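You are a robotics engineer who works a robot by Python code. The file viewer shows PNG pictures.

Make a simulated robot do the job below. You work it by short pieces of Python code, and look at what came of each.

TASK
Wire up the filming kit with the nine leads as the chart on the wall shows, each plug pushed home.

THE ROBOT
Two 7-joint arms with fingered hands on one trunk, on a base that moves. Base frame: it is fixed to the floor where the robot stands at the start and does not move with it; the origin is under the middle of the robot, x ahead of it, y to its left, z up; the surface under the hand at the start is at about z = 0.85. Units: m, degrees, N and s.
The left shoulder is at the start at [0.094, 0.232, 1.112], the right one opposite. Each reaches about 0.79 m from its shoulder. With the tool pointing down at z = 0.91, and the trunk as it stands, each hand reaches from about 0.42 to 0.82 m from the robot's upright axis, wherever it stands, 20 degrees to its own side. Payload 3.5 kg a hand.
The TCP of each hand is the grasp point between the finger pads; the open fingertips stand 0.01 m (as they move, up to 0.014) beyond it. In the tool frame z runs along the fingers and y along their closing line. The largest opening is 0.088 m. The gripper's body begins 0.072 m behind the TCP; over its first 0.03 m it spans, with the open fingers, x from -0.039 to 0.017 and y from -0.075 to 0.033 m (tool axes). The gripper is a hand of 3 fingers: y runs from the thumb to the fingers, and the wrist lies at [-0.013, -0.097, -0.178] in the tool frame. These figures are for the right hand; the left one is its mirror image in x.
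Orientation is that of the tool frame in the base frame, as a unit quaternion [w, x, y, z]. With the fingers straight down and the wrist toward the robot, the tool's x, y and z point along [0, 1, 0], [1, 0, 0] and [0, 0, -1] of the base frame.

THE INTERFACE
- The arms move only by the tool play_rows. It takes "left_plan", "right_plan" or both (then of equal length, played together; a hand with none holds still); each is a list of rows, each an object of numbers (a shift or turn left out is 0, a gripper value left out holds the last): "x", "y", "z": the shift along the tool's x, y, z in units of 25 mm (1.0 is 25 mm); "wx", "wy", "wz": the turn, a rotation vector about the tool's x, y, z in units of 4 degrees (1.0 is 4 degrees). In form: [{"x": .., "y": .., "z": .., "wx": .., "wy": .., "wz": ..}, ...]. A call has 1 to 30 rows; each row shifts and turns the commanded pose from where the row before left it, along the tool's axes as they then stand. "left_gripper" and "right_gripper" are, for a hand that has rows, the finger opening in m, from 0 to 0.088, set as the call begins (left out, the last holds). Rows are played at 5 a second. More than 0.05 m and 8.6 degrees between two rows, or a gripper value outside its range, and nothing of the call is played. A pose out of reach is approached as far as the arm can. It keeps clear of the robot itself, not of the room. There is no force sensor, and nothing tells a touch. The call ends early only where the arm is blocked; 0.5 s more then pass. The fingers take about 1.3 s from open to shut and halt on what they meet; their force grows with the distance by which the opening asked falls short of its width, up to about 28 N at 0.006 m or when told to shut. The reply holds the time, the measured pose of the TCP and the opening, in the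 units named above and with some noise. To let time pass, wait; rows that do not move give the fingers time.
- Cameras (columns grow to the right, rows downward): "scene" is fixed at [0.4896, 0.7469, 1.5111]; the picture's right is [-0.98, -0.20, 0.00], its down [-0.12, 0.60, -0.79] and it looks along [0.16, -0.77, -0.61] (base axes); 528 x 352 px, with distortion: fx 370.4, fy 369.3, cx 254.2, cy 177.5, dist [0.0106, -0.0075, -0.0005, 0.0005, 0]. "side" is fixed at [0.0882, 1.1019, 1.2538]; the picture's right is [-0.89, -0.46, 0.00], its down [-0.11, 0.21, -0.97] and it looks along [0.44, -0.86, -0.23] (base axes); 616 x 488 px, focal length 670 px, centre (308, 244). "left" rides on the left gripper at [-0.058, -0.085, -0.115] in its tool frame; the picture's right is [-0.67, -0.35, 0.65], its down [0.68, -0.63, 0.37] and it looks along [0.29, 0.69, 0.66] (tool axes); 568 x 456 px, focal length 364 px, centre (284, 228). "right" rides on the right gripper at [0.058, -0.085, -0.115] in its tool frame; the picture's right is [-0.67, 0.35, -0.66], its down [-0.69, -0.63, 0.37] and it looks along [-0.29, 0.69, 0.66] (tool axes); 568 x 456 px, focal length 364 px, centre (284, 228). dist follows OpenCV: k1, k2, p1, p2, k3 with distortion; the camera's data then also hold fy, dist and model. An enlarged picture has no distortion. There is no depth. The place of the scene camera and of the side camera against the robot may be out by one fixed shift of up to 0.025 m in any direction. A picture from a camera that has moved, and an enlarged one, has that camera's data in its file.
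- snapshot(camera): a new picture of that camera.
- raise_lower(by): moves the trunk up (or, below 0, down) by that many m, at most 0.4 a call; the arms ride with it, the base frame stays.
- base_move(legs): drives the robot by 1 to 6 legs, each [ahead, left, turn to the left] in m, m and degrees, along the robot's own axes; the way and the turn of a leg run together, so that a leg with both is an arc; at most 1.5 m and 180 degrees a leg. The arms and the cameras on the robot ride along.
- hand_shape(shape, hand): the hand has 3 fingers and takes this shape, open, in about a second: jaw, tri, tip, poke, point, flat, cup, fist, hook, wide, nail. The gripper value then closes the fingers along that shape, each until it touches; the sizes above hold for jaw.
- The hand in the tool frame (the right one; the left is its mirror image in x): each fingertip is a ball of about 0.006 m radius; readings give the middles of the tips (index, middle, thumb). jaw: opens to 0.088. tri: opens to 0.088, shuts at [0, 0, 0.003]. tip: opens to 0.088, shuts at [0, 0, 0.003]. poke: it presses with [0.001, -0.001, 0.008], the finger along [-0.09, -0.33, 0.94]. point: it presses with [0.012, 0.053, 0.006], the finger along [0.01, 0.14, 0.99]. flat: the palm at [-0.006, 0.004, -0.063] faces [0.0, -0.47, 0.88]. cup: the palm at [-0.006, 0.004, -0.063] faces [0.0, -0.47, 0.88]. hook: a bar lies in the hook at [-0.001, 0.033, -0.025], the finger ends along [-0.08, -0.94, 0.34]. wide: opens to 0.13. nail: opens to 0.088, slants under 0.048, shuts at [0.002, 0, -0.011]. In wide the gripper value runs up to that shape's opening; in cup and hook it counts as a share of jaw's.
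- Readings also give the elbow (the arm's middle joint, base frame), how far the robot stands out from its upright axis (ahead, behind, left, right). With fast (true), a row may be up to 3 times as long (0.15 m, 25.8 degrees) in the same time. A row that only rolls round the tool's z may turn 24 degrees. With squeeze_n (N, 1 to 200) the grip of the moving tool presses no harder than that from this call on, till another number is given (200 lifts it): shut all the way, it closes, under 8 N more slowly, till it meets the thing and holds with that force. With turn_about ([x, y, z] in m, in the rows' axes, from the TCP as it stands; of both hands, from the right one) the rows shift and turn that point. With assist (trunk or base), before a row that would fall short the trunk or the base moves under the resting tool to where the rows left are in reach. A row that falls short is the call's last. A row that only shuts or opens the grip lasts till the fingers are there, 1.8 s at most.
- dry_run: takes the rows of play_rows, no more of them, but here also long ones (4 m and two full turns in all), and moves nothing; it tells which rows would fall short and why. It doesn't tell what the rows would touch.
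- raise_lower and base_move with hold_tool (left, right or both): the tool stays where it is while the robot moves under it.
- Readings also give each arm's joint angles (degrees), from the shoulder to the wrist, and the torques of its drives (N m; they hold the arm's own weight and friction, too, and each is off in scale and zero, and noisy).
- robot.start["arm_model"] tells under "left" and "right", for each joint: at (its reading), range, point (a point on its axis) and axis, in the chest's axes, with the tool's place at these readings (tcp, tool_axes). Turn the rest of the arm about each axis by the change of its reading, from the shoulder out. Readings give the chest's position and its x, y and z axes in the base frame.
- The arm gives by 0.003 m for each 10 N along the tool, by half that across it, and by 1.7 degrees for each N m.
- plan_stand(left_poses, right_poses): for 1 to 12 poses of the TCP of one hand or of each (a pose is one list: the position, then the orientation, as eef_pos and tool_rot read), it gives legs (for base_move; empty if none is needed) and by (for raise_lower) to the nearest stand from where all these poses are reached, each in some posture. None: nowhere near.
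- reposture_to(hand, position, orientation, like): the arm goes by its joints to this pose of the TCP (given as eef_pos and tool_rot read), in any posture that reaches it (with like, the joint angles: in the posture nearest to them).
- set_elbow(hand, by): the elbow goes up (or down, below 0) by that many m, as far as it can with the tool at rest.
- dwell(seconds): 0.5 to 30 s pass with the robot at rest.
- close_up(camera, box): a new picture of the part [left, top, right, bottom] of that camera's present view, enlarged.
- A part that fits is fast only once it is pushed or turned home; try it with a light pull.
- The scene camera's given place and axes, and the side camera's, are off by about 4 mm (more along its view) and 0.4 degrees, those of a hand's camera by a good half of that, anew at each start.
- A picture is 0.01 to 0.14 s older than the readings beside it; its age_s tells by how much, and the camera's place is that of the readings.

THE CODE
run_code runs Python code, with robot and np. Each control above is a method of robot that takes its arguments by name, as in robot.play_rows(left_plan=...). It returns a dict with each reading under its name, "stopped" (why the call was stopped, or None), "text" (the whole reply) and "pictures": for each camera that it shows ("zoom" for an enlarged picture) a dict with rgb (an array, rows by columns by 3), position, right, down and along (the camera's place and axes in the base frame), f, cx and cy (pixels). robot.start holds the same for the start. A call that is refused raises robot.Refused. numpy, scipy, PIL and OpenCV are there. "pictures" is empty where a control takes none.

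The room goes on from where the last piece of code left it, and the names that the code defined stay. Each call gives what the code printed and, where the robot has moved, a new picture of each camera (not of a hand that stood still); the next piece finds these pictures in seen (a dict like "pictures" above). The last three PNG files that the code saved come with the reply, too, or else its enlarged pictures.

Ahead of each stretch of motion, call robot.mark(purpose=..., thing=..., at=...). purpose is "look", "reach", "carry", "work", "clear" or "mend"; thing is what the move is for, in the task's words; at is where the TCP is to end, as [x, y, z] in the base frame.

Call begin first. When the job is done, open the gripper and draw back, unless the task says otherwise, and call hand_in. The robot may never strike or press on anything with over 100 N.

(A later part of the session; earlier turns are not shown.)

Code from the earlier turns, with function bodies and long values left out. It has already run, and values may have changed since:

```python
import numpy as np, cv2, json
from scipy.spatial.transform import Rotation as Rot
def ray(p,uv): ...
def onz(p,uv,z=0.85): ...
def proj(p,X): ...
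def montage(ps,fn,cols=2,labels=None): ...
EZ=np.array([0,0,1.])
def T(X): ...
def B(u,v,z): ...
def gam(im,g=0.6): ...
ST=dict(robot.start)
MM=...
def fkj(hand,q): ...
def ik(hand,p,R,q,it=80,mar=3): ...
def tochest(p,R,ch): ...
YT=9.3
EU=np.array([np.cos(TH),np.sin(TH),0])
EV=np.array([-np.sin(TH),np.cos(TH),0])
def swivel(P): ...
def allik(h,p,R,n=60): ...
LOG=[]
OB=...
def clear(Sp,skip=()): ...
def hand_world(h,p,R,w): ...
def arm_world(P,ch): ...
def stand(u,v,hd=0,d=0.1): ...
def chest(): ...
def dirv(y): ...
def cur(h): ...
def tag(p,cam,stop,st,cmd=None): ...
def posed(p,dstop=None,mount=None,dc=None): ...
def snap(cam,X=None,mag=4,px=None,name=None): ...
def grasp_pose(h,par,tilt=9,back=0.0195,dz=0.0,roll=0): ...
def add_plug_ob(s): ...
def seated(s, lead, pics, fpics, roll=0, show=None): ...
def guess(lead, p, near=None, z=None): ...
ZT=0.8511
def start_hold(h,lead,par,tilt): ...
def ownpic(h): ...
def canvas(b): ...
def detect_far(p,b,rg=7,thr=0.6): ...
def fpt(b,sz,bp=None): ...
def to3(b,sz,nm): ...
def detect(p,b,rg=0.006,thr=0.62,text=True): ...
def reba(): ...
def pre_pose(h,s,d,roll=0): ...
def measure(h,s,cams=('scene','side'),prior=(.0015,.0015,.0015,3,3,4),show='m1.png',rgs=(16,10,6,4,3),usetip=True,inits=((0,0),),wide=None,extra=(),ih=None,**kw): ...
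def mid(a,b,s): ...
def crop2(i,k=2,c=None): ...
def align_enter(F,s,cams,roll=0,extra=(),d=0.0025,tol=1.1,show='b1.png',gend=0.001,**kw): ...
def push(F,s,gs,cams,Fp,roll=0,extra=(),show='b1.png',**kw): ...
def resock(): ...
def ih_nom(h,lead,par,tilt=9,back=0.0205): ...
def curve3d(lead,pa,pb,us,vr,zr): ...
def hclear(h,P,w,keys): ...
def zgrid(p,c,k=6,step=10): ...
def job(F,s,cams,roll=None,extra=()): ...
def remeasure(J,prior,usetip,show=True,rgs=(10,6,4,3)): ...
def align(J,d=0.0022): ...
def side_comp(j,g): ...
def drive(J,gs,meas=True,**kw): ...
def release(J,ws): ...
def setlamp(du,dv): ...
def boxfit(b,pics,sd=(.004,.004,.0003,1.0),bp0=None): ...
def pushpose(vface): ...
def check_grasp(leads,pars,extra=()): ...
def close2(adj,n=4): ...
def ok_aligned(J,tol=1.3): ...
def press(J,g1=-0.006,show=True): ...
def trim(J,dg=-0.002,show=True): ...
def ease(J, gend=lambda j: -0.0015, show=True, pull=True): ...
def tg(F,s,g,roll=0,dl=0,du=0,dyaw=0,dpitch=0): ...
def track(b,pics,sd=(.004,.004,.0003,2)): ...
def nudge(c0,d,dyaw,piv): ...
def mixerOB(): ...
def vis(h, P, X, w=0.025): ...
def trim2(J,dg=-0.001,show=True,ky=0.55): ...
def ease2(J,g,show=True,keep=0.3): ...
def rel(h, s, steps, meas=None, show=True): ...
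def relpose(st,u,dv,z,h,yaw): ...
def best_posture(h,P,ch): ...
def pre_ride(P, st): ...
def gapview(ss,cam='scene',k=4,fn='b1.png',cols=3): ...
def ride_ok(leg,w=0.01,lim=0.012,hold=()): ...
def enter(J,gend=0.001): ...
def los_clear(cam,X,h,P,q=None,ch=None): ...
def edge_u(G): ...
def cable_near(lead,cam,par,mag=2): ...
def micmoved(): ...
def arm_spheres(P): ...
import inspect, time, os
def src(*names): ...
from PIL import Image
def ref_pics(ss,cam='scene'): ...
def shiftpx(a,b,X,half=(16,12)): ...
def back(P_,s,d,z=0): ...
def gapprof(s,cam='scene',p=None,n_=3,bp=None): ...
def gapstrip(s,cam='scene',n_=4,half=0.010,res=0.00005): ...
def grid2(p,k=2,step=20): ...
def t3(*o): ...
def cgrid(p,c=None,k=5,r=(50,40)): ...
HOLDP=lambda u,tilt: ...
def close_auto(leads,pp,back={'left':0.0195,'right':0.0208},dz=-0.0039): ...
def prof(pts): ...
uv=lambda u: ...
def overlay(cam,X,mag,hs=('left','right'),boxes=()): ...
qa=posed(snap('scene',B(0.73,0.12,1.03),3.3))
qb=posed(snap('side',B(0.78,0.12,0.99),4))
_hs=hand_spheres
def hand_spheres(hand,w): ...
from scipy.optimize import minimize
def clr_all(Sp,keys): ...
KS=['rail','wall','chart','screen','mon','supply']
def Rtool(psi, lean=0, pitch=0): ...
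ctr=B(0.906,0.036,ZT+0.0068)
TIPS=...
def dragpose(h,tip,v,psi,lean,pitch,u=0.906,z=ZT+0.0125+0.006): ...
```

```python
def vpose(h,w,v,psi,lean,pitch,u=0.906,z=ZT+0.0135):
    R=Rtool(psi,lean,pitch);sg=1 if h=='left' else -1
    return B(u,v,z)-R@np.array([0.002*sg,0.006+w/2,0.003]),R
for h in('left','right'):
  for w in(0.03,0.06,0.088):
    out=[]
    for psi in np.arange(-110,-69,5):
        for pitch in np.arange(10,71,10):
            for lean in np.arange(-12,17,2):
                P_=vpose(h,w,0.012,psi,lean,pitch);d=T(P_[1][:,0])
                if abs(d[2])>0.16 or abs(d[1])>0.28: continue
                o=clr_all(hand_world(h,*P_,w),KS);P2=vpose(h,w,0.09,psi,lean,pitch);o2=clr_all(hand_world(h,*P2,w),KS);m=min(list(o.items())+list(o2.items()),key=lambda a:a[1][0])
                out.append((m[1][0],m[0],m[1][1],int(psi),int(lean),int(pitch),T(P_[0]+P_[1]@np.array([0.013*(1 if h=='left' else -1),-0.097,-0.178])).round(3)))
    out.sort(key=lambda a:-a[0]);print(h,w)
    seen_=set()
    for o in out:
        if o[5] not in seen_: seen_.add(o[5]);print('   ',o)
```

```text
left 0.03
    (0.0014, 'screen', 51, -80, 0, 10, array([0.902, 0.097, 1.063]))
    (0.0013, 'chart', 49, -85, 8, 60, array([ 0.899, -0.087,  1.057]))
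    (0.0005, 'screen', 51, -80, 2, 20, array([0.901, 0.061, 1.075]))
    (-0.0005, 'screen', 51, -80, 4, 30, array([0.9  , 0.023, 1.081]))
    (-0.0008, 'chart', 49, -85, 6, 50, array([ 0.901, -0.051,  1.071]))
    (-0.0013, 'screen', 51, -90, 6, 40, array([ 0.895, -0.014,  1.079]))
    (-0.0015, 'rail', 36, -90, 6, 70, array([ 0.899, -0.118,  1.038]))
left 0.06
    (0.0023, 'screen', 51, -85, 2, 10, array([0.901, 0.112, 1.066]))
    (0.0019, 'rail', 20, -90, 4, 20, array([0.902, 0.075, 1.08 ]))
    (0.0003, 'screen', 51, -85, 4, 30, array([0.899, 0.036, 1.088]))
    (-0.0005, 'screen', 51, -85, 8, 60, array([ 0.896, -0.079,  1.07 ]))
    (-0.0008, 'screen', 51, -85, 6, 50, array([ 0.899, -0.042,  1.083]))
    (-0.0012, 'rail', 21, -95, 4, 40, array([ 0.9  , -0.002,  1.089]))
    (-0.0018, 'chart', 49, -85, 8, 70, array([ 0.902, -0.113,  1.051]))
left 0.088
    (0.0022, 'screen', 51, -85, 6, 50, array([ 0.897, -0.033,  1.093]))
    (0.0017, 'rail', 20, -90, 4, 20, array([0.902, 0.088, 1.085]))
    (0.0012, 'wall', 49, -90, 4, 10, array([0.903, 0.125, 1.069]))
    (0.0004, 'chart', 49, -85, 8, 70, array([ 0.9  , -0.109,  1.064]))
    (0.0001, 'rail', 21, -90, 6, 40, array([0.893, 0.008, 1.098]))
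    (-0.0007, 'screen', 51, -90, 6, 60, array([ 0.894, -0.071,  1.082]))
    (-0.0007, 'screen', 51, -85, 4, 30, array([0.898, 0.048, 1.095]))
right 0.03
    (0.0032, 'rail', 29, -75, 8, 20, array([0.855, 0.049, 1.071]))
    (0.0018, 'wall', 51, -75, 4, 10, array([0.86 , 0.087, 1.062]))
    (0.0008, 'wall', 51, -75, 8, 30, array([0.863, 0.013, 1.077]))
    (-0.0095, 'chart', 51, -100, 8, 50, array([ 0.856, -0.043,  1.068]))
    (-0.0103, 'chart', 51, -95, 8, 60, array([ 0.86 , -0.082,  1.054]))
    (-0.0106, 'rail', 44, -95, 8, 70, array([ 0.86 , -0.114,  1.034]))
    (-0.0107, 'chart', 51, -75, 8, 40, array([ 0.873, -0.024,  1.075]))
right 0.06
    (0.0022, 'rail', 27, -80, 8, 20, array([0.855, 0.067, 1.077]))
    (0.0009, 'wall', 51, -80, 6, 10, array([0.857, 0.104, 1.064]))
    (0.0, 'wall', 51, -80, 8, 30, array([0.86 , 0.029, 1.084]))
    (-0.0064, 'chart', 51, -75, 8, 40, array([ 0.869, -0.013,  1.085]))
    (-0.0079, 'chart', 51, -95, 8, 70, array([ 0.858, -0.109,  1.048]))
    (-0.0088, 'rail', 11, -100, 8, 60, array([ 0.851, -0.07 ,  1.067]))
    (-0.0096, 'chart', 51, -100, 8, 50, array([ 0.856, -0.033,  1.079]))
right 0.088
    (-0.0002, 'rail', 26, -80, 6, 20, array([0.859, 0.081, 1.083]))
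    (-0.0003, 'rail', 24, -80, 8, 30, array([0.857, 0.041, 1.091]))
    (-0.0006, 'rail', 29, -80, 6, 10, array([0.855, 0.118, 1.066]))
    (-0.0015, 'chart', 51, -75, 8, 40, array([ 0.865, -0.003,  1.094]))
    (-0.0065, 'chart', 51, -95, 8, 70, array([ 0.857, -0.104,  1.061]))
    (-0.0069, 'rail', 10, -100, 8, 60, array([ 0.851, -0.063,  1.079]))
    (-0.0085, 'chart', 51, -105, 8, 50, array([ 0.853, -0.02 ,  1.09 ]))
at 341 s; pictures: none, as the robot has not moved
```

```python
rng2=np.random.default_rng(1)
LO={k:np.array(OB[k][0::2],float) for k in KS};HI={k:np.array(OB[k][1::2],float) for k in KS}
RT_=np.c_[EU,EV,EZ]
def mclr(S_,pos,R,keys=KS):
    C=(pos+S_[:,:3]@R.T);best=(9,)
    for k in keys:
        dd=np.maximum(LO[k]-C,C-HI[k]);d=np.linalg.norm(np.maximum(dd,0),axis=1)+np.minimum(dd.max(1),0)-S_[:,3];i=d.argmin()
        if d[i]<best[0]: best=(d[i],k,int(i))
    return best
def search(h,w,ti,vs=(0.042,0.07,0.1,0.14,0.2),N=2500,cond=None):
    S_=hand_spheres(h,w);sg=1 if h=='left' else -1
    tips=np.array([[-0.005*sg,0.0062+w/2,0.003],[0.009*sg,0.0062+w/2,0.003],[0,-0.0062-w/2,0.003]]);c=tips[ti];W=np.array([0.013*sg,-0.097,-0.178])
    def ev(a):
        R=RT_.T@Rtool(*a);z=(tips-c)@R[2];pen=min(0,np.delete(z,ti).min()-0.001)
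        m=min(mclr(S_,np.array([0.906,v,ZT+0.018])-R@c,R) for v in vs);wr=np.array([0.906,vs[0],ZT+0.018])+R@(W-c)
        return m[0]+pen*3+(cond(wr) if cond else 0),m,wr
    A_=np.c_[rng2.uniform(-180,180,N),rng2.uniform(-45,45,N),rng2.uniform(-50,70,N)];sc=np.array([ev(a)[0] for a in A_]);out=[]
    for i in np.argsort(-sc)[:6]:
        r=minimize(lambda a:-ev(a)[0],A_[i],method='Nelder-Mead',options=dict(maxfev=150,initial_simplex=A_[i]+np.r_[np.zeros((1,3)),4*np.eye(3)]));e=ev(r.x);out.append((round(e[0],4),e[1][1:],r.x.round(0),e[2].round(3)))
    return sorted(out,key=lambda a:-a[0])
t0=time.time()
for h in('left','right'):
    for w in(0.0,0.088):
        for ti in range(3):
            print(h,w,ti,search(h,w,ti,N=700,cond=lambda wr:min(0,wr[1]-0.0)*0.3)[:2])
print(time.time()-t0)
```

```text
left 0.0 0 [(np.float64(0.0058), ('wall', 49), array([-91.,   8.,   5.]), array([0.898, 0.13 , 1.058])), (np.float64(0.0058), ('rail', 20), array([-91.,   8.,  10.]), array([0.898, 0.112, 1.066]))]
left 0.0 1 [(np.float64(0.0085), ('wall', 35), array([ 65., -12.,  24.]), array([0.857, 0.044, 1.072])), (np.float64(0.0085), ('chart', 50), array([ 65., -12.,  25.]), array([0.857, 0.047, 1.072]))]
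left 0.0 2 [(np.float64(0.0045), ('wall', 49), array([-87.,   5., -21.]), array([0.899, 0.191, 1.006])), (np.float64(0.0045), ('wall', 49), array([-88.,   5., -13.]), array([0.899, 0.17 , 1.026]))]
left 0.088 0 [(np.float64(0.006), ('rail', 20), array([-91.,   8.,   7.]), array([0.898, 0.166, 1.068])), (np.float64(0.0059), ('rail', 20), array([-92.,   8.,  13.]), array([0.898, 0.146, 1.078]))]
left 0.088 1 [(np.float64(0.0135), ('wall', 18), array([ 67., -16.,  47.]), array([0.857, 0.097, 1.09 ])), (np.float64(0.0132), ('chart', 51), array([ 68., -17.,  50.]), array([0.858, 0.111, 1.087]))]
left 0.088 2 [(np.float64(0.0055), ('rail', 32), array([-90.,   8., -22.]), array([0.898, 0.152, 1.02 ])), (np.float64(0.0055), ('wall', 49), array([-90.,   8., -20.]), array([0.898, 0.148, 1.023]))]
right 0.0 0 [(np.float64(0.0047), ('rail', 29), array([-58.,  -5.,  15.]), array([0.878, 0.085, 1.072])), (np.float64(0.0047), ('rail', 29), array([-59.,  -4.,  16.]), array([0.877, 0.082, 1.072]))]
right 0.0 1 [(np.float64(0.0097), ('wall', 35), array([-67.,  12.,  25.]), array([0.858, 0.039, 1.072])), (np.float64(0.0097), ('screen', 49), array([-67.,  11.,  24.]), array([0.858, 0.045, 1.072]))]
right 0.0 2 [(np.float64(0.0065), ('wall', 51), array([-66.,  -5.,  -7.]), array([0.862, 0.144, 1.039])), (np.float64(0.0065), ('screen', 49), array([-66.,  -6.,  -8.]), array([0.862, 0.149, 1.036]))]
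right 0.088 0 [(np.float64(0.007), ('wall', 49), array([90., -7., 47.]), array([0.897, 0.073, 1.101])), (np.float64(0.0069), ('rail', 21), array([90., -7., 47.]), array([0.897, 0.076, 1.1  ]))]
right 0.088 1 [(np.float64(0.0144), ('mon', 24), array([-70.,  14.,  44.]), array([0.857, 0.002, 1.094])), (np.float64(0.0144), ('mon', 24), array([-70.,  14.,  44.]), array([0.857, 0.002, 1.094]))]
right 0.088 2 [(np.float64(0.001), ('wall', 50), array([-72.,   5.,  -8.]), array([0.857, 0.101, 1.04 ])), (np.float64(0.001), ('wall', 50), array([-71.,  -0., -24.]), array([0.857, 0.149, 1.015]))]
37.4754900932312
at 341 s; pictures: none, as the robot has not moved
```

```python
OB['rail']=(0.860,0.8808,-0.76,0.2845,0.85,0.911);OB['table']=(0.293,0.943,-0.78,0.299,0.8,0.852)
for u in(0.895,0.903,0.91):
  for vf in(0.30,0.305,0.31,0.315,0.32):
    row=[]
    for tilt in(0,6):
        best=None
        for yaw in(90,82,75):
            for roll in range(-12,13,3):
                P_=grasp_pose('left',(u,vf,yaw),tilt,0.0195,roll=roll);o=clr_all(hand_world('left',*P_,0.021),KS);m=min(o.items(),key=lambda a:a[1][0])
                if best is None or m[1][0]>best[0]+0.001: best=(m[1][0],m[0],yaw,roll)
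        row.append((tilt,best))
    print('L',u,vf,row)
for u in(0.895,0.903):
  for vf in(0.27,0.275,0.28,0.285):
    best=None
    for yaw in(-90,-98,-105):
        for roll in range(-12,13,3):
            P_=grasp_pose('right',(u,vf,yaw),9,0.0208,roll=roll);o=clr_all(hand_world('right',*P_,0.021),KS);m=min(o.items(),key=lambda a:a[1][0])
            if best is None or m[1][0]>best[0]+0.001: best=(m[1][0],m[0],yaw,roll)
    print('R',u,vf,best)
p=robot.snapshot(camera='right')['pictures']['right'];Image.fromarray(cv2.resize(gam(p['rgb']),None,fx=2,fy=2,interpolation=cv2.INTER_CUBIC)).save('b1.png');pfloor=tag(p,'right',len(LOG),ST) if False else p
```

```text
L 0.895 0.3 [(0, (-0.0051, 'rail', 75, -12)), (6, (-0.0068, 'rail', 75, -12))]
L 0.895 0.305 [(0, (-0.0001, 'rail', 75, -12)), (6, (-0.0023, 'rail', 75, -12))]
L 0.895 0.31 [(0, (0.0049, 'rail', 75, -12)), (6, (0.0013, 'rail', 75, -12))]
L 0.895 0.315 [(0, (0.0094, 'rail', 75, -12)), (6, (0.0049, 'rail', 75, -12))]
L 0.895 0.32 [(0, (0.014, 'rail', 75, -12)), (6, (0.009, 'rail', 75, -12))]
L 0.903 0.3 [(0, (-0.0074, 'rail', 75, -12)), (6, (-0.0095, 'rail', 90, 12))]
L 0.903 0.305 [(0, (-0.0027, 'rail', 75, -12)), (6, (-0.0078, 'rail', 75, -12))]
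L 0.903 0.31 [(0, (0.0022, 'rail', 75, -12)), (6, (-0.0035, 'rail', 75, -12))]
L 0.903 0.315 [(0, (0.0071, 'rail', 75, -12)), (6, (0.0012, 'rail', 75, -12))]
L 0.903 0.32 [(0, (0.0121, 'rail', 75, -12)), (6, (0.006, 'rail', 75, -12))]
L 0.91 0.3 [(0, (-0.0078, 'rail', 90, 6)), (6, (-0.0079, 'rail', 90, 6))]
L 0.91 0.305 [(0, (-0.003, 'rail', 75, -12)), (6, (-0.0079, 'rail', 90, 6))]
L 0.91 0.31 [(0, (0.002, 'rail', 75, -12)), (6, (-0.0043, 'rail', 75, -12))]
L 0.91 0.315 [(0, (0.007, 'rail', 75, -12)), (6, (0.0007, 'rail', 75, -12))]
L 0.91 0.32 [(0, (0.0074, 'wall', 75, -12)), (6, (0.0056, 'rail', 75, -12))]
R 0.895 0.27 (0.0045, 'rail', -105, -3)
R 0.895 0.275 (0.0093, 'rail', -105, 6)
R 0.895 0.28 (0.0124, 'rail', -98, 6)
R 0.895 0.285 (0.017, 'wall', -98, 12)
R 0.903 0.27 (0.0045, 'rail', -98, 6)
R 0.903 0.275 (0.009, 'wall', -98, 12)
R 0.903 0.28 (0.0109, 'rail', -90, 12)
R 0.903 0.285 (0.0115, 'wall', -90, 12)
at 341 s; pictures: b1.png
```

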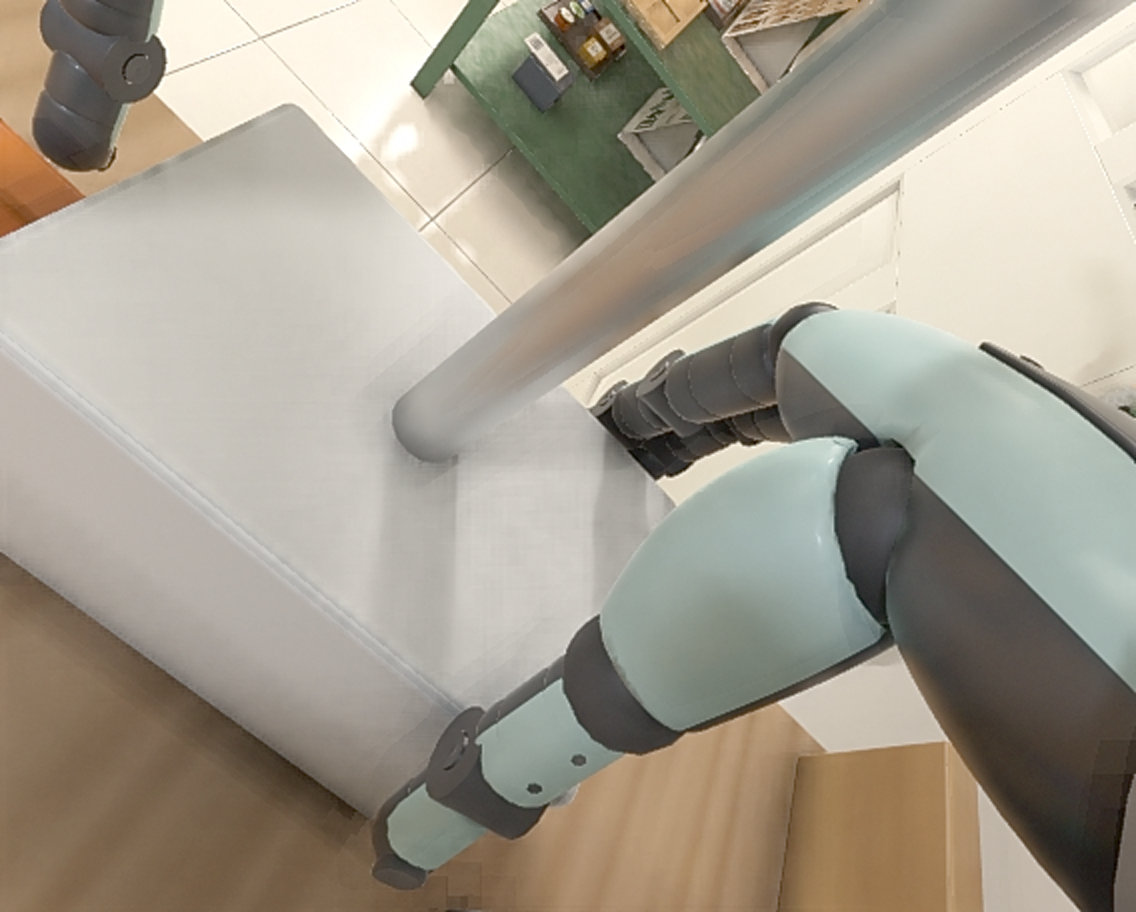

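```python
fs=sorted(os.listdir('pics'));print(len(fs),[f for f in fs if 'zoom' not in f][-40:])
im=Image.open('pics/'+[f for f in fs if 'right' in f][-1]);print(im.info)
```

```text
4240 ['961_scene.json', '961_scene.png', '961_side.json', '961_side.png', '966_left.json', '966_left.png', '966_right.json', '966_right.png', '966_scene.json', '966_scene.png', '966_side.json', '966_side.png', '974_left.json', '974_left.png', '977_right.json', '977_right.png', '980_right.json', '980_right.png', '983_left.json', '983_left.png', '985_left.json', '985_left.png', '985_right.json', '985_right.png', '985_scene.json', '985_scene.png', '985_side.json', '985_side.png', '990_left.json', '990_left.png', '992_right.json', '992_right.png', '994_left.json', '994_left.png', '994_right.json', '994_right.png', '994_scene.json', '994_scene.png', '994_side.json', '994_side.png']
{}
at 341 s; pictures: none, as the robot has not moved
```

```python
import json
def loadpic(n):
    d=json.load(open(f'pics/{n}.json'));p={k:(np.array(v) if isinstance(v,list) else v) for k,v in d.items()};p['rgb']=np.array(Image.open(f'pics/{n}.png').convert('RGB'));return p
names=sorted([f[:-5] for f in fs if f.endswith('.json') and ('left' in f or 'right' in f)],key=lambda s:int(s.split('_')[0]))
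print(json.load(open(f'pics/{names[-1]}.json')))
H_=B(0.92,0.58,1.0);cand=[];last=None
for n in names:
    d=json.load(open(f'pics/{n}.json'));p={k:(np.array(v) if isinstance(v,list) else v) for k,v in d.items()}
    if (H_-p['position'])@p['along']<0.1: continue
    uv=proj(p,H_)
    if 20<uv[0]<548 and 20<uv[1]<436:
        key=(n.split('_')[1],tuple((T(p['position'])/0.04).round()))
        if key not in [c[1] for c in cand]: cand.append((n,key,T(p['position']).round(2),uv.round(0)))
print([(c[0],c[2],c[3]) for c in cand])
sel=cand[-12:]
ims=[]
for c in sel:
    im=gam(loadpic(c[0])['rgb']).copy();cv2.putText(im,c[0],(5,20),0,0.7,(255,0,0),2);ims.append(cv2.resize(im,(426,342)))
montage(ims,'b1.png',4)
```

```text
{'position': [0.6059, 0.2291, 1.0272], 'right': [0.6101, 0.4503, 0.6519], 'down': [0.774, -0.5146, -0.3688], 'along': [0.1694, 0.7296, -0.6625], 'f': 363.9, 'cx': 284.0, 'cy': 228.0, 'age_s': 0.047}
[('000_left', array([0.37, 0.03, 1.26]), array([ 62., 361.])), ('492_right', array([ 0.63, -0.51,  0.99]), array([476.,  44.])), ('663_right', array([ 0.62, -0.55,  0.97]), array([419.,  48.])), ('686_right', array([ 0.63, -0.56,  0.98]), array([421.,  52.])), ('899_right', array([0.62, 0.01, 0.99]), array([527., 119.])), ('1149_left', array([0.35, 0.11, 1.05]), array([ 28., 245.])), ('1202_right', array([ 0.63, -0.64,  1.  ]), array([506.,  39.])), ('1608_right', array([ 0.61, -0.33,  0.98]), array([428.,  28.])), ('1628_right', array([ 0.62, -0.34,  0.99]), array([451.,  47.])), ('1642_right', array([ 0.63, -0.34,  0.99]), array([454.,  50.])), ('1689_right', array([ 0.63, -0.5 ,  1.02]), array([486.,  47.])), ('1794_left', array([0.25, 0.14, 1.04]), array([ 42., 154.])), ('1841_left', array([0.43, 0.36, 1.08]), array([ 57., 273.])), ('1858_right', array([ 0.61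, -0.08,  1.  ]), array([548., 127.])), ('1879_right', array([ 0.63, -0.08,  1.  ]), array([548., 112.]))]
at 341 s; pictures: b1.png
```

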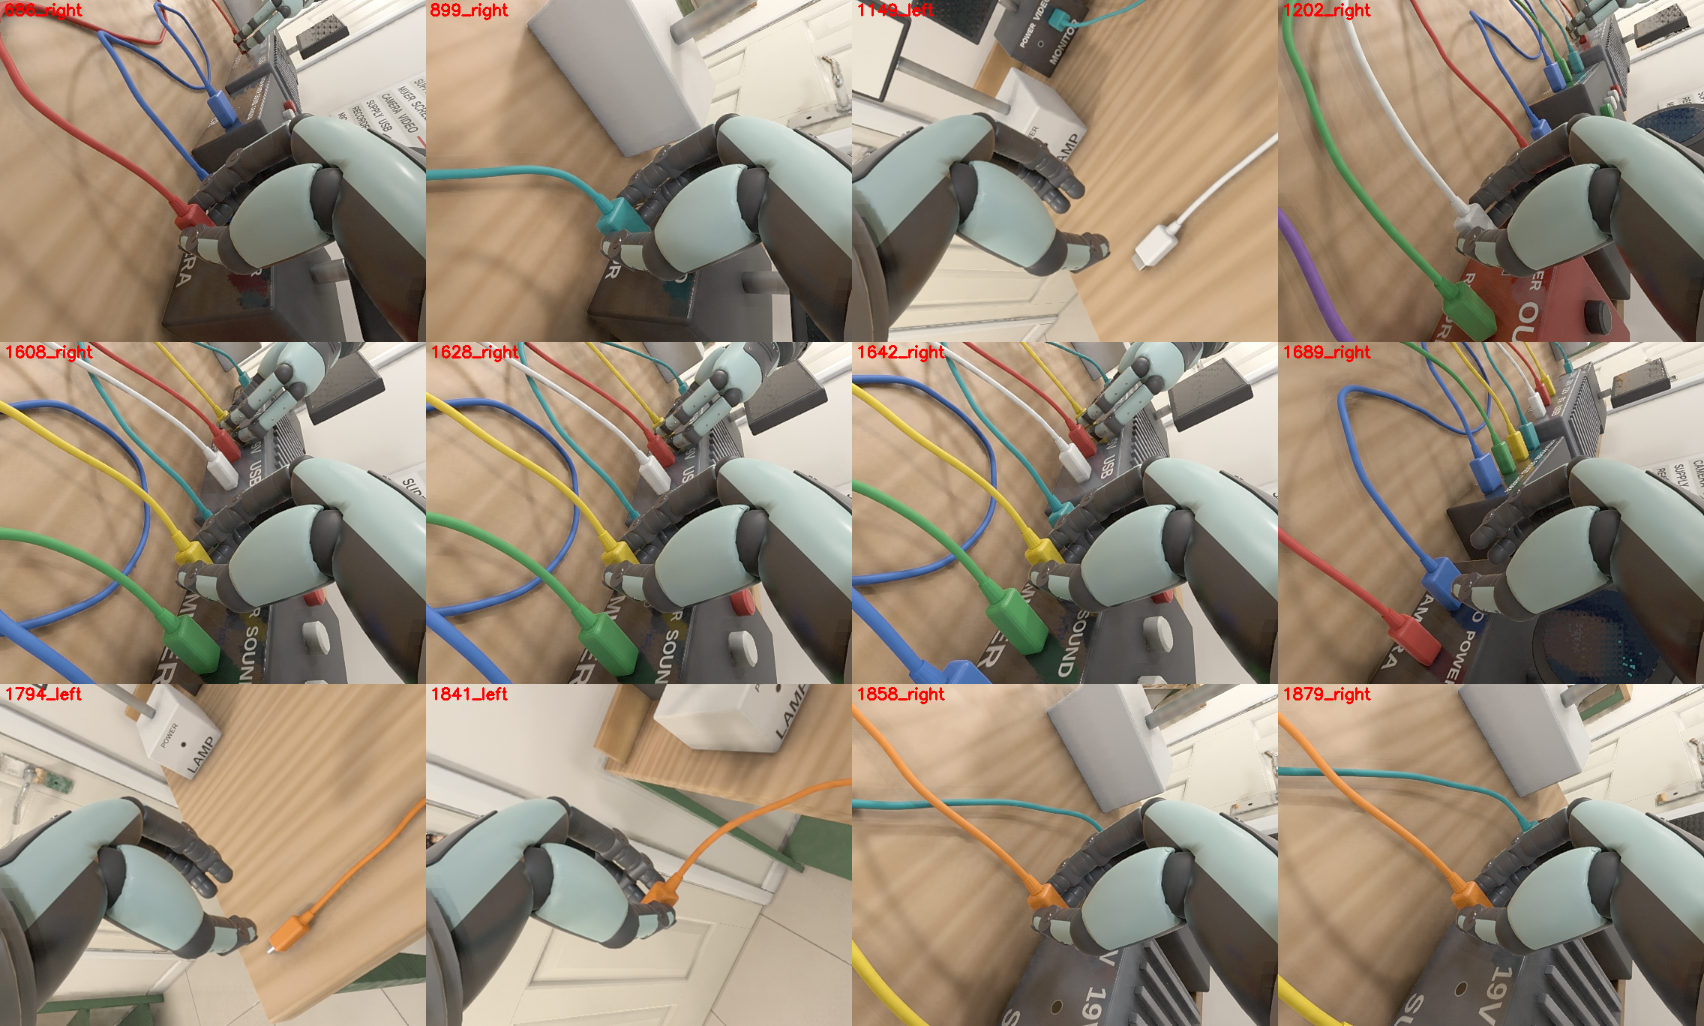

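```python
pa,pb,pc=loadpic('1794_left'),loadpic('899_right'),loadpic('1841_left')
montage([cgrid(pa,(90,120),3,(90,90)),cgrid(pb,(478,110),3,(90,90))],'b1.png',2)
def onu(p,uv,u): o,d=ray(p,uv);return T(o+d*(u-o@EU)/(d@EU)).round(3)
print('frame right edge',onu(pc,(0,97),0.94),onu(pc,(440,268),0.94),'frame left edge',onu(pc,(0,150),0.94),onu(pc,(445,296),0.94))
print('frame in a',onu(pa,(0,45),0.94),onu(pa,(0,80),0.94))
print('shelf leg on floor',T(onz(pfloor,(209,48),0)).round(2),'shelf lower edge',T(onz(pa,(40,422),0.0)).round(2),T(onz(pa,(150,450),0.0)).round(2))
```

```text
frame right edge [0.94  0.4   1.107] [0.94  0.397 0.141] frame left edge [0.94  0.455 1.093] [0.94  0.467 0.047]
frame in a [0.94  0.429 1.096] [0.94  0.484 1.085]
shelf leg on floor [0.32 1.69 0.  ] shelf lower edge [2.49 5.2  0.  ] [1.05 2.4  0.  ]
at 341 s; pictures: b1.png
```

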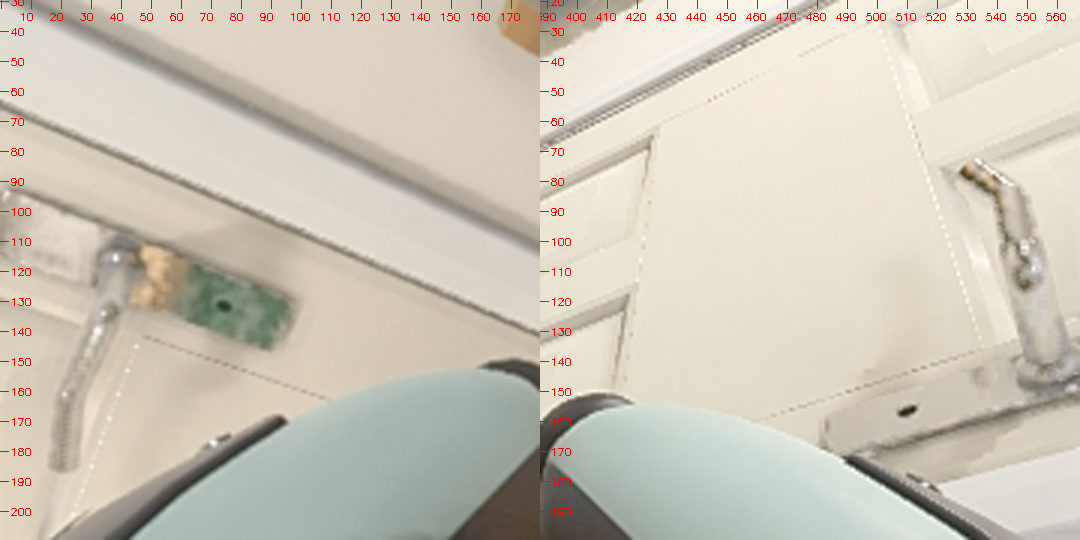

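```python
print('keyhole',t3((pa,(74,131)),(pb,(510,166))),'lever end',t3((pa,(21,186)),(pb,(530,86))),'plate bottom',t3((pa,(95,138)),(pb,(482,175))))
OB['frame']=(0.925,1,0.39,0.49,0,2.1);OB['handle']=(0.87,1,0.50,0.72,0.99,1.06);OB['plate']=(0.92,1,0.49,0.58,0.88,1.14)
def dpose(v,u=0.906,z=ZT+0.018,a=(67,-16,47),w=0.088):
    R=Rtool(*a);return B(u,v,z)-R@np.array([0.009,0.0062+w/2,0.003]),R
D0,D1=dpose(0.03),dpose(0.296,0.9)
P1=grasp_pose('left',(0.9,0.319,82),0,0.0195,roll=-6);P2=grasp_pose('right',(0.9,0.28,-92),9,0.0208,roll=8)
print(hclear('left',D0,0.088,KS),hclear('left',P1,0.021,KS+['panel']),hclear('right',P2,0.021,KS+['panel']))
def postures(h,P_,ch,n=14):
    out=[]
    for s,q in allik(h,*tochest(*P_,ch),n):
        q,e,P=ik(h,*tochest(*P_,ch),q);m=np.minimum(q-MM[h]['lo'],MM[h]['hi']-q).min();c=clear(arm_world(P,ch));out.append((c[0],c[1],int(m),s,q.round(0)))
    return sorted(out,key=lambda a:-min(a[0],a[2]*0.003))
t0=time.time()
for st in[(0.5,0.61,-45),(0.58,0.61,-45),(0.5,0.61,-65),(0.58,0.61,-65),(0.55,0.565,-90),(0.45,0.61,-30)]:
    for d in(0.0,):
        ch=stand(*st,d);print(st,d,'shoulder',T(ch[0]+ch[1]@fkj('left',ST['left_joint angles'])[3][1]).round(3))
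        for nm,P_ in(('D0',D0),('D1',D1),('P1',P1)): print('   ',nm,postures('left',P_,ch)[:2])
print(time.time()-t0)
```

```text
keyhole (array([0.958 , 0.5325, 0.9647]), array([0.0003, 0.0003])) lever end (array([0.9061, 0.6509, 1.0141]), array([0.0008, 0.0008])) plate bottom (array([0.9584, 0.5308, 0.9282]), array([0.0001, 0.0001]))
{'rail': 0.0179, 'wall': 0.0135, 'chart': 0.0146, 'screen': 0.0129, 'mon': 0.0341, 'supply': 0.0246} {'rail': 0.0054, 'wall': 0.0116, 'chart': 0.2355, 'screen': 0.0517, 'mon': 0.0847, 'supply': 0.2142, 'panel': 0.0959} {'rail': 0.0112, 'wall': 0.0111, 'chart': 0.2476, 'screen': 0.0855, 'mon': 0.118, 'supply': 0.2491, 'panel': 0.0883}
(0.5, 0.61, -45) 0.0 shoulder [0.73  0.708 1.114]
    D0 []
    D1 [(-0.062, 'wall', 32, -106, array([  79.,   40.,  -56.,  112.,  103., -119., -129.])), (-0.062, 'wall', 9, -102, array([  81.,   42.,  -59.,  112., -154.,  115.,  -26.]))]
    P1 [(0.0754, 'handle', 6, 176, array([  40.,  -16.,  -20.,  106.,    8., -144.,  101.])), (0.084, 'frame', 3, -4, array([ 148.,    6., -144.,  107.,  -99.,   52.,  -45.]))]
(0.58, 0.61, -45) 0.0 shoulder [0.81  0.708 1.114]
    D0 []
    D1 [(-0.0245, 'frame', 12, -15, array([ 152.,   20., -135.,  115.,  -81.,   27.,   26.])), (-0.062, 'wall', 27, -53, array([ 126.,   37., -106.,  116.,  102.,  -67., -124.]))]
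    P1 [(-0.062, 'wall', 14, -62, array([ 115.,   22., -101.,  109., -149.,  119.,  -71.]))]
(0.5, 0.61, -65) 0.0 shoulder [0.749 0.624 1.114]
    D0 [(0.0117, 'frame', 15, -31, array([ 121.,   27., -132.,   55.,  -66.,   59.,  -27.])), (0.0107, 'screen', 5, 84, array([115., -18., 117.,  55.,  65.,  79., -86.]))]
    D1 [(-0.062, 'wall', 3, -126, array([  47.,   49.,  -22.,  131.,  126., -161.,  -99.])), (-0.062, 'wall', 12, -98, array([  65.,   70.,  -47.,  132., -151.,  116.,  -16.]))]
    P1 [(0.0564, 'handle', 3, 176, array([ 31.,  -7.,  -8., 126.,  56., 161., 147.])), (-0.062, 'wall', 7, -87, array([  81.,   60.,  -77.,  129.,  120., -157., -153.]))]
(0.58, 0.61, -65) 0.0 shoulder [0.829 0.624 1.114]
    D0 [(-0.0031, 'frame', 3, -15, array([ 129.,   15., -144.,   59.,  -48.,   52.,  -22.])), (-0.0156, 'screen', 3, 154, array([ 82., -19.,  32.,  59., 103., 121., -84.]))]
    D1 [(-0.062, 'wall', 3, -101, array([  73.,   57.,  -55.,  136., -160.,  129.,   -8.])), (-0.062, 'wall', 3, -101, array([  73.,   57.,  -54.,  136., -160.,  129.,   -8.]))]
    P1 [(-0.0114, 'handle', 3, 165, array([  25.,  -20.,  -19.,  125.,   -4., -153.,  104.])), (-0.0132, 'handle', 4, 168, array([  26.,  -18.,  -20.,  126.,    4., -160.,  111.]))]
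(0.55, 0.565, -90) 0.0 shoulder [0.782 0.472 1.114]
    D0 [(-0.0016, 'panel', 3, 57, array([ 135.,   -3.,  144.,  107.,   72.,   52., -109.])), (-0.0028, 'panel', 3, 57, array([135.,  -3., 144., 107., -80., -53.,  99.]))]
    D1 []
    P1 []
(0.45, 0.61, -30) 0.0 shoulder [0.646 0.764 1.114]
    D0 []
    D1 [(0.0405, 'frame', 4, -9, array([ 146.,   11., -142.,   88.,  -33.,   28.,  -38.])), (0.0404, 'frame', 3, -9, array([ 145.,   11., -142.,   88.,  161.,  -28.,  156.]))]
    P1 [(0.0648, 'handle', 14, -160, array([  58.,   -9.,  -31.,   86.,   31., -138.,  113.])), (0.0701, 'handle', 12, -163, array([  57.,  -10.,  -30.,   86.,   27., -137.,  110.]))]
8.832167148590088
at 341 s; pictures: none, as the robot has not moved
```

```python
OB['frame']=(0.928,1,0.39,0.49,0,2.1);OB['handle']=(0.893,1,0.51,0.67,0.995,1.04);OB['plate']=(0.945,1,0.49,0.58,0.88,1.14)
def bodyclear(st,d):
    ch=stand(*st,d);C=np.array([[0,y,z] for y in(-0.1,0,0.1) for z in(-0.1,0.0,0.08)]+[[0.05,s*0.23,0.0] for s in(-1,1)]);P=fkj('left',ST['left_joint angles'])[3][1]
    C=np.array([[P[0]-0.02,y,P[2]+z] for y in(-0.1,0,0.1) for z in(-0.12,0)]+[[P[0],s*P[1],P[2]] for s in(-1,1)]);r=[0.12]*6+[0.075]*2
    return clear(np.c_[C@ch[1].T+ch[0],r])
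def vmin(hd): a=np.radians(hd%90);return 0.299+0.262+0.046*min(1,np.sin(2*a)/np.sin(np.radians(40)))
def evalq(h,P_,ch,q0):
    q,e,P=ik(h,*tochest(*P_,ch),q0,it=50)
    if e>5e-4: return None
    m=np.minimum(q-MM[h]['lo'],MM[h]['hi']-q).min();c=clear(arm_world(P,ch));return min(c[0],m*0.0015,(abs(q[5])-10)*0.002),c[:2],int(m),q,P
t0=time.time();R_=[]
SEEDS=[[100,50,-60,80,130,-90,-20],[121,27,-132,55,-66,59,-27],[121,27,-132,55,110,-59,150],[100,50,-60,60,-60,80,0],[100,50,-60,60,100,-80,-150],[100,50,-60,60,100,-80,150]]
while time.time()-t0<50:
    hd=rng2.uniform(-125,-50);st=(rng2.uniform(0.28,0.6),vmin(hd)+0.004+rng2.uniform(0,0.05),hd);d=rng2.choice([0,0.05,0.1]);ch=stand(*st,d)
    if bodyclear(st,d)[0]<0.025: continue
    for s in SEEDS:
        r=evalq('left',D0,ch,np.array(s)+rng2.normal(0,10,7))
        if r and r[0]>0.01: R_.append((round(r[0],4),np.round(st,3),d,r[1],r[2],r[3].round(0),round(swivel(r[4]))))
R_.sort(key=lambda a:-a[0]);print(len(R_))
for r in R_[:25]: print(r)
```

```text
177
(0.0285, array([   0.396,    0.639, -119.338]), np.float64(0.0), (0.0285, 'screen'), 21, array([  77.,  126., -102.,   87.,  -90.,   56.,  -34.]), -52)
(0.0268, array([   0.354,    0.605, -101.142]), np.float64(0.0), (0.0268, 'screen'), 41, array([  68.,  106.,  -76.,   83., -103.,   68.,  -35.]), -64)
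(0.0267, array([   0.35 ,    0.624, -117.902]), np.float64(0.0), (0.0267, 'screen'), 22, array([ 60., 124., -94.,  81., -73.,  50., -45.]), -42)
(np.float64(0.0267), array([   0.429,    0.642, -122.327]), np.float64(0.0), (0.0305, 'screen'), 17, array([  73.,  129., -100.,   93.,  -91.,   55.,  -28.]), -50)
(0.0265, array([  0.349,   0.605, -88.046]), np.float64(0.0), (0.0265, 'screen'), 39, array([ 101.,   83., -107.,   72.,  -98.,   67.,  -35.]), -61)
(0.0265, array([   0.354,    0.608, -101.151]), np.float64(0.0), (0.0265, 'screen'), 41, array([  66.,  105.,  -73.,   82., -103.,   69.,  -35.]), -65)
(0.0264, array([   0.36 ,    0.635, -107.453]), np.float64(0.0), (0.0264, 'screen'), 37, array([ 76., 110., -91.,  79., -96.,  64., -37.]), -59)
(0.026, array([  0.447,   0.616, -65.545]), np.float64(0.0), (0.026, 'screen'), 19, array([ 115.,   30., -128.,   45.,  -69.,   63.,  -37.]), -36)
(0.0259, array([   0.368,    0.66 , -110.398]), np.float64(0.0), (0.0259, 'screen'), 35, array([  95.,  109., -111.,   74.,  -93.,   63.,  -39.]), -57)
(0.0256, array([  0.415,   0.64 , -72.799]), np.float64(0.05), (0.0256, 'screen'), 21, array([ 125.,   50., -125.,   57.,  -78.,   68.,  -37.]), -45)
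(0.0255, array([  0.437,   0.642, -76.621]), np.float64(0.0), (0.0255, 'frame'), 22, array([ 113.,   48., -125.,   56.,  -78.,   62.,  -32.]), -43)
(0.0253, array([   0.328,    0.614, -112.233]), np.float64(0.0), (0.0253, 'screen'), 28, array([ 74., 119., -98.,  78., -84.,  57., -45.]), -51)
(0.0252, array([   0.393,    0.626, -111.941]), np.float64(0.05), (0.0252, 'screen'), 19, array([  87.,  127.,  -90.,   92., -100.,   72.,  -37.]), -69)
(0.0251, array([   0.377,    0.62 , -106.316]), np.float64(0.05), (0.0251, 'screen'), 26, array([ 76., 120., -78.,  89., -99.,  73., -37.]), -68)
(0.025, array([  0.304,   0.588, -88.086]), np.float64(0.0), (0.025, 'screen'), 19, array([ 111.,   83., -128.,   66.,  -81.,   58.,  -44.]), -49)
(0.0248, array([  0.334,   0.596, -90.68 ]), np.float64(0.0), (0.0248, 'screen'), 56, array([  84.,   90.,  -85.,   74., -107.,   73.,  -39.]), -70)
(0.0246, array([   0.349,    0.654, -114.264]), np.float64(0.0), (0.0246, 'screen'), 31, array([  92.,  115., -113.,   72.,  -88.,   61.,  -44.]), -55)
(np.float64(0.0241), array([   0.398,    0.66 , -119.435]), np.float64(0.05), (0.0248, 'screen'), 16, array([ 66., 131., -86.,  84., -81.,  61., -43.]), -54)
(0.024, array([  0.321,   0.58 , -88.797]), np.float64(0.0), (0.024, 'screen'), 55, array([  81.,   89.,  -80.,   74., -109.,   74.,  -41.]), -72)
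(0.024, array([  0.457,   0.617, -62.819]), np.float64(0.0), (0.024, 'screen'), 35, array([ 107.,   27., -103.,   38.,  -96.,   76.,  -39.]), -60)
(0.0239, array([  0.305,   0.584, -90.347]), np.float64(0.0), (0.0239, 'screen'), 49, array([ 91.,  91., -97.,  70., -99.,  68., -43.]), -64)
(0.0239, array([   0.322,    0.633, -109.602]), np.float64(0.0), (0.0239, 'screen'), 35, array([ 61., 112., -82.,  71., -84.,  60., -47.]), -53)
(np.float64(0.0239), array([   0.437,    0.639, -123.099]), np.float64(0.0), (0.026, 'frame'), 15, array([  80.,  131., -104.,   95.,  -96.,   57.,  -26.]), -53)
(np.float64(0.0238), array([   0.397,    0.619, -120.831]), np.float64(0.0), (0.029, 'screen'), 15, array([  78.,  131., -105.,   92.,  -90.,   55.,  -33.]), -51)
(np.float64(0.0233), array([  0.44 ,   0.65 , -74.692]), np.float64(0.0), (0.0263, 'screen'), 15, array([ 114.,   40., -131.,   48.,  -67.,   62.,  -37.]), -35)
at 341 s; pictures: none, as the robot has not moved
```

```python
def pinchpose(psi,lean,pitch=0,w=0.04,u=0.906,vf=0.051,shift=0.0):
    # right hand; the middle of the line thumb -> inner finger lies on the plug's middle
    R=Rtool(psi,lean,pitch);return B(u+shift,vf-0.0145,ZT+0.0068)-R@np.array([0.0025,0,0.003]),R
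for psi in(-55,-60,-64,-68,-72,-76):
    for sh in(0,0.003,0.006):
        b=None
        for lean in range(-14,9,1):
            for pitch in(-5,0,5):
                o=clr_all(hand_world('right',*pinchpose(psi,lean,pitch,shift=sh),0.042),KS);m=min(v[0] for v in o.values())
                if b is None or m>b[0]: b=(m,lean,pitch,{k:v for k,v in o.items() if v[0]<0.012})
        R=Rtool(psi,b[1],b[2]);d=T(R@np.array([0.005,0.042,0]));print(psi,sh,b,'thumb->index heading',round(np.degrees(np.arctan2(d[1],d[0]))))
```

```text
-55 0 (0.0017, -8, 5, {'rail': (0.0019, 24), 'wall': (0.0017, 35), 'chart': (0.0085, 36)}) thumb->index heading -49
-55 0.003 (0.0012, -3, 5, {'rail': (0.0024, 32), 'wall': (0.0012, 18), 'chart': (0.0095, 35), 'screen': (0.0023, 49)}) thumb->index heading -48
-55 0.006 (-0.0008, -1, 5, {'rail': (0.004, 32), 'wall': (-0.0008, 18), 'chart': (0.0089, 35), 'screen': (-0.0001, 49)}) thumb->index heading -48
-60 0 (0.0038, -7, 5, {'rail': (0.0038, 24), 'wall': (0.0042, 35), 'chart': (0.0096, 36)}) thumb->index heading -54
-60 0.003 (0.0039, -3, 5, {'rail': (0.0045, 32), 'wall': (0.0039, 18), 'chart': (0.0105, 35), 'screen': (0.008, 49)}) thumb->index heading -53
-60 0.006 (0.0023, 0, 5, {'rail': (0.0052, 32), 'wall': (0.0023, 18), 'chart': (0.0106, 35), 'screen': (0.0024, 49)}) thumb->index heading -53
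-64 0 (0.0043, -7, 0, {'rail': (0.0043, 32), 'wall': (0.0048, 51), 'chart': (0.0111, 35)}) thumb->index heading -57
-64 0.003 (0.0056, -5, 0, {'rail': (0.0058, 32), 'wall': (0.0056, 51), 'chart': (0.0104, 35), 'screen': (0.011, 49)}) thumb->index heading -57
-64 0.006 (0.0048, -2, 0, {'rail': (0.0065, 32), 'wall': (0.0048, 18), 'chart': (0.0107, 35), 'screen': (0.0054, 49)}) thumb->index heading -57
-68 0 (0.0034, -1, 5, {'rail': (0.0034, 32), 'wall': (0.004, 51), 'screen': (0.0087, 49)}) thumb->index heading -61
-68 0.003 (0.0048, -1, 0, {'rail': (0.0048, 32), 'wall': (0.0056, 51), 'screen': (0.0054, 49)}) thumb->index heading -61
-68 0.006 (0.0049, -2, -5, {'rail': (0.0054, 33), 'wall': (0.0049, 51), 'screen': (0.0053, 49)}) thumb->index heading -61
-72 0 (0.0027, 0, 0, {'rail': (0.003, 32), 'wall': (0.0027, 51), 'screen': (0.0055, 49)}) thumb->index heading -65
-72 0.003 (0.0031, 3, 5, {'rail': (0.0048, 32), 'wall': (0.0031, 51), 'screen': (0.0041, 49)}) thumb->index heading -65
-72 0.006 (0.0025, 3, 0, {'rail': (0.0055, 33), 'wall': (0.0033, 51), 'screen': (0.0025, 49)}) thumb->index heading -65
-76 0 (0.0017, 3, 0, {'rail': (0.002, 33), 'wall': (0.0017, 51), 'screen': (0.0025, 49)}) thumb->index heading -69
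-76 0.003 (0.0011, 5, 5, {'rail': (0.0049, 32), 'wall': (0.0011, 51), 'screen': (0.0027, 49)}) thumb->index heading -69
-76 0.006 (0.0005, 6, 5, {'rail': (0.0064, 33), 'wall': (0.0005, 51), 'screen': (0.0025, 49)}) thumb->index heading -69
at 341 s; pictures: none, as the robot has not moved
```

```python
def pinchpose(psi=-64,lean=-6,pitch=0,u=0.906,vf=0.051,dz=0.0):
    R=Rtool(psi,lean,pitch);return B(u+0.0006,vf-0.0153,ZT+0.0068+dz)-R@np.array([0,0,0.003]),R
K0=pinchpose();K1=pinchpose(u=0.90,vf=0.319);print(hclear('right',K0,0.042,KS),hclear('right',K1,0.042,KS+['frame']))
t0=time.time();R_=[]
SEEDS=[[100,50,-60,80,130,-90,-20],[121,27,-132,55,-66,59,-27],[121,27,-132,55,110,-59,150],[130,50,-120,70,150,-50,-60],[140,60,-130,70,-150,-50,-90],[100,80,-90,90,90,-70,70]]
while time.time()-t0<55:
    hd=rng2.uniform(-60,45);st=(rng2.uniform(0.3,0.63),vmin(hd)+0.004+rng2.uniform(0,0.3),hd);d=rng2.choice([0,0,0.05,0.1]);ch=stand(*st,d)
    if bodyclear(st,d)[0]<0.025: continue
    sh=ch[0]+ch[1]@(fkj('right',ST['right_joint angles'])[3][1])
    if np.linalg.norm(sh-B(0.869,0.126,1.039))>0.575: continue
    for s in SEEDS:
        r=evalq('right',K0,ch,np.array(s)+rng2.normal(0,12,7))
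        if r and r[0]>0.006:
            r1=evalq('right',K1,ch,r[3]);R_.append((round(r[0],4),np.round(st,3),d,r[1],r[2],r[3].round(0),round(swivel(r[4])),r1 and (round(r1[0],3),r1[1][1],r1[2])))
R_.sort(key=lambda a:-a[0]);print(len(R_))
for r in R_[:25]: print(r)
```

```text
{'rail': 0.0063, 'wall': 0.0039, 'chart': 0.01, 'screen': 0.0137, 'mon': 0.0249, 'supply': 0.0506} {'rail': 0.0182, 'wall': 0.0099, 'chart': 0.2207, 'screen': 0.1262, 'mon': 0.0999, 'supply': 0.2352, 'frame': -0.0111}
53
(0.0148, array([ 0.493,  0.738, 29.886]), np.float64(0.05), (0.0148, 'screen'), 19, array([   5.,  127., -107.,   81.,   56.,   24.,  121.]), -20, None)
(0.0148, array([ 0.493,  0.738, 29.886]), np.float64(0.05), (0.0148, 'screen'), 19, array([   6.,  128., -108.,   81.,   55.,   24.,  122.]), -20, None)
(0.0141, array([ 0.449,  0.72 , 39.677]), np.float64(0.0), (0.0141, 'screen'), 16, array([  20.,  116., -130.,   73., -108.,  -21.,  -45.]), -28, None)
(0.0137, array([0.612, 0.845, 2.617]), np.float64(0.05), (0.0137, 'screen'), 12, array([ -31.,  135.,  -55.,   71., -125.,  -25.,  -37.]), -16, None)
(0.0137, array([ 0.449,  0.72 , 39.677]), np.float64(0.0), (0.0137, 'screen'), 13, array([  24.,  116., -133.,   73.,   60.,   21.,  124.]), -27, None)
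(0.0134, array([ 0.627,  0.846, 13.586]), np.float64(0.0), (0.0134, 'screen'), 20, array([  19.,  118., -103.,   68., -143.,  -17.,  -38.]), -6, None)
(0.0133, array([ 0.548,  0.799, 27.347]), np.float64(0.0), (0.0133, 'frame'), 19, array([  24.,  116., -128.,   68.,   56.,   23.,  118.]), -22, None)
(0.013, array([ 0.493,  0.738, 29.886]), np.float64(0.05), (0.013, 'screen'), 17, array([  22.,  129., -116.,   80., -132.,  -19.,  -37.]), -11, None)
(0.0127, array([ 0.522,  0.791, 19.295]), np.float64(0.1), (0.0127, 'screen'), 14, array([  12.,  133., -102.,   72., -135.,  -32.,  -27.]), -8, None)
(0.0127, array([ 0.548,  0.799, 27.347]), np.float64(0.0), (0.0127, 'frame'), 20, array([  23.,  115., -126.,   68.,   56.,   23.,  118.]), -23, None)
(0.0126, array([ 0.522,  0.795, 25.012]), np.float64(0.0), (0.0126, 'screen'), 30, array([ -3., 117., -93.,  69.,  43.,  18., 134.]), -18, (np.float64(0.005), 'frame', 3))
(0.0119, array([ 0.548,  0.799, 27.347]), np.float64(0.0), (0.0119, 'frame'), 22, array([  21.,  115., -125.,   68.,   57.,   24.,  117.]), -23, None)
(0.0112, array([ 0.548,  0.799, 27.347]), np.float64(0.0), (0.0112, 'frame'), 24, array([  19.,  115., -123.,   68.,   58.,   24.,  117.]), -24, None)
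(0.011, array([0.564, 0.806, 9.562]), np.float64(0.05), (0.011, 'screen'), 12, array([  -8.,  132.,  -70.,   79., -152.,  -17.,  -22.]), -4, None)
(0.011, array([ 0.619,  0.806, 21.355]), np.float64(0.0), (0.011, 'frame'), 19, array([  33.,  122., -128.,   76., -109.,  -18.,  -68.]), -13, None)
(0.01, array([ 0.532,  0.658, 29.169]), np.float64(0.0), (0.01, 'screen'), 7, array([  42.,  139., -118.,  107.,   46.,  -16.,  129.]), 10, None)
(0.0098, array([ 0.401,  0.705, 36.405]), np.float64(0.0), (0.0098, 'screen'), 27, array([ -29.,  119.,  -73.,   72., -134.,  -16.,  -18.]), -25, (np.float64(0.005), 'frame', 3))
(0.0097, array([ 0.532,  0.658, 29.169]), np.float64(0.0), (0.0097, 'screen'), 7, array([  44.,  140., -118.,  106.,   47.,  -17.,  127.]), 11, None)
(0.0093, array([ 0.532,  0.658, 29.169]), np.float64(0.0), (0.0093, 'screen'), 7, array([  45.,  140., -119.,  106.,   49.,  -17.,  125.]), 12, None)
(0.0091, array([ 0.532,  0.658, 29.169]), np.float64(0.0), (0.0091, 'screen'), 6, array([  47.,  140., -120.,  106., -138.,   18.,  -66.]), 13, None)
(0.009, array([ 0.619,  0.806, 21.355]), np.float64(0.0), (0.009, 'frame'), 20, array([  30.,  121., -126.,   76.,   63.,   19.,  102.]), -14, None)
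(0.0086, array([ 0.564,  0.859, 21.072]), np.float64(0.05), (0.0086, 'frame'), 24, array([  14.,  111., -123.,   48., -114.,  -43.,  -30.]), -28, None)
(0.0083, array([ 0.581,  0.603, 15.389]), np.float64(0.0), (0.0083, 'screen'), 6, array([  32.,  141.,  -89.,  128., -151.,   37.,  -60.]), 19, None)
(0.0083, array([ 0.538,  0.669, 23.79 ]), np.float64(0.0), (0.0083, 'screen'), 9, array([  39.,  137., -108.,  107., -135.,   20.,  -68.]), 14, None)
(np.float64(0.0079), array([ 0.549,  0.633, 29.29 ]), np.float64(0.0), (0.0117, 'screen'), 5, array([  38.,  142., -116.,  114.,   31.,  -19.,  146.]), 8, None)
at 341 s; pictures: none, as the robot has not moved
```

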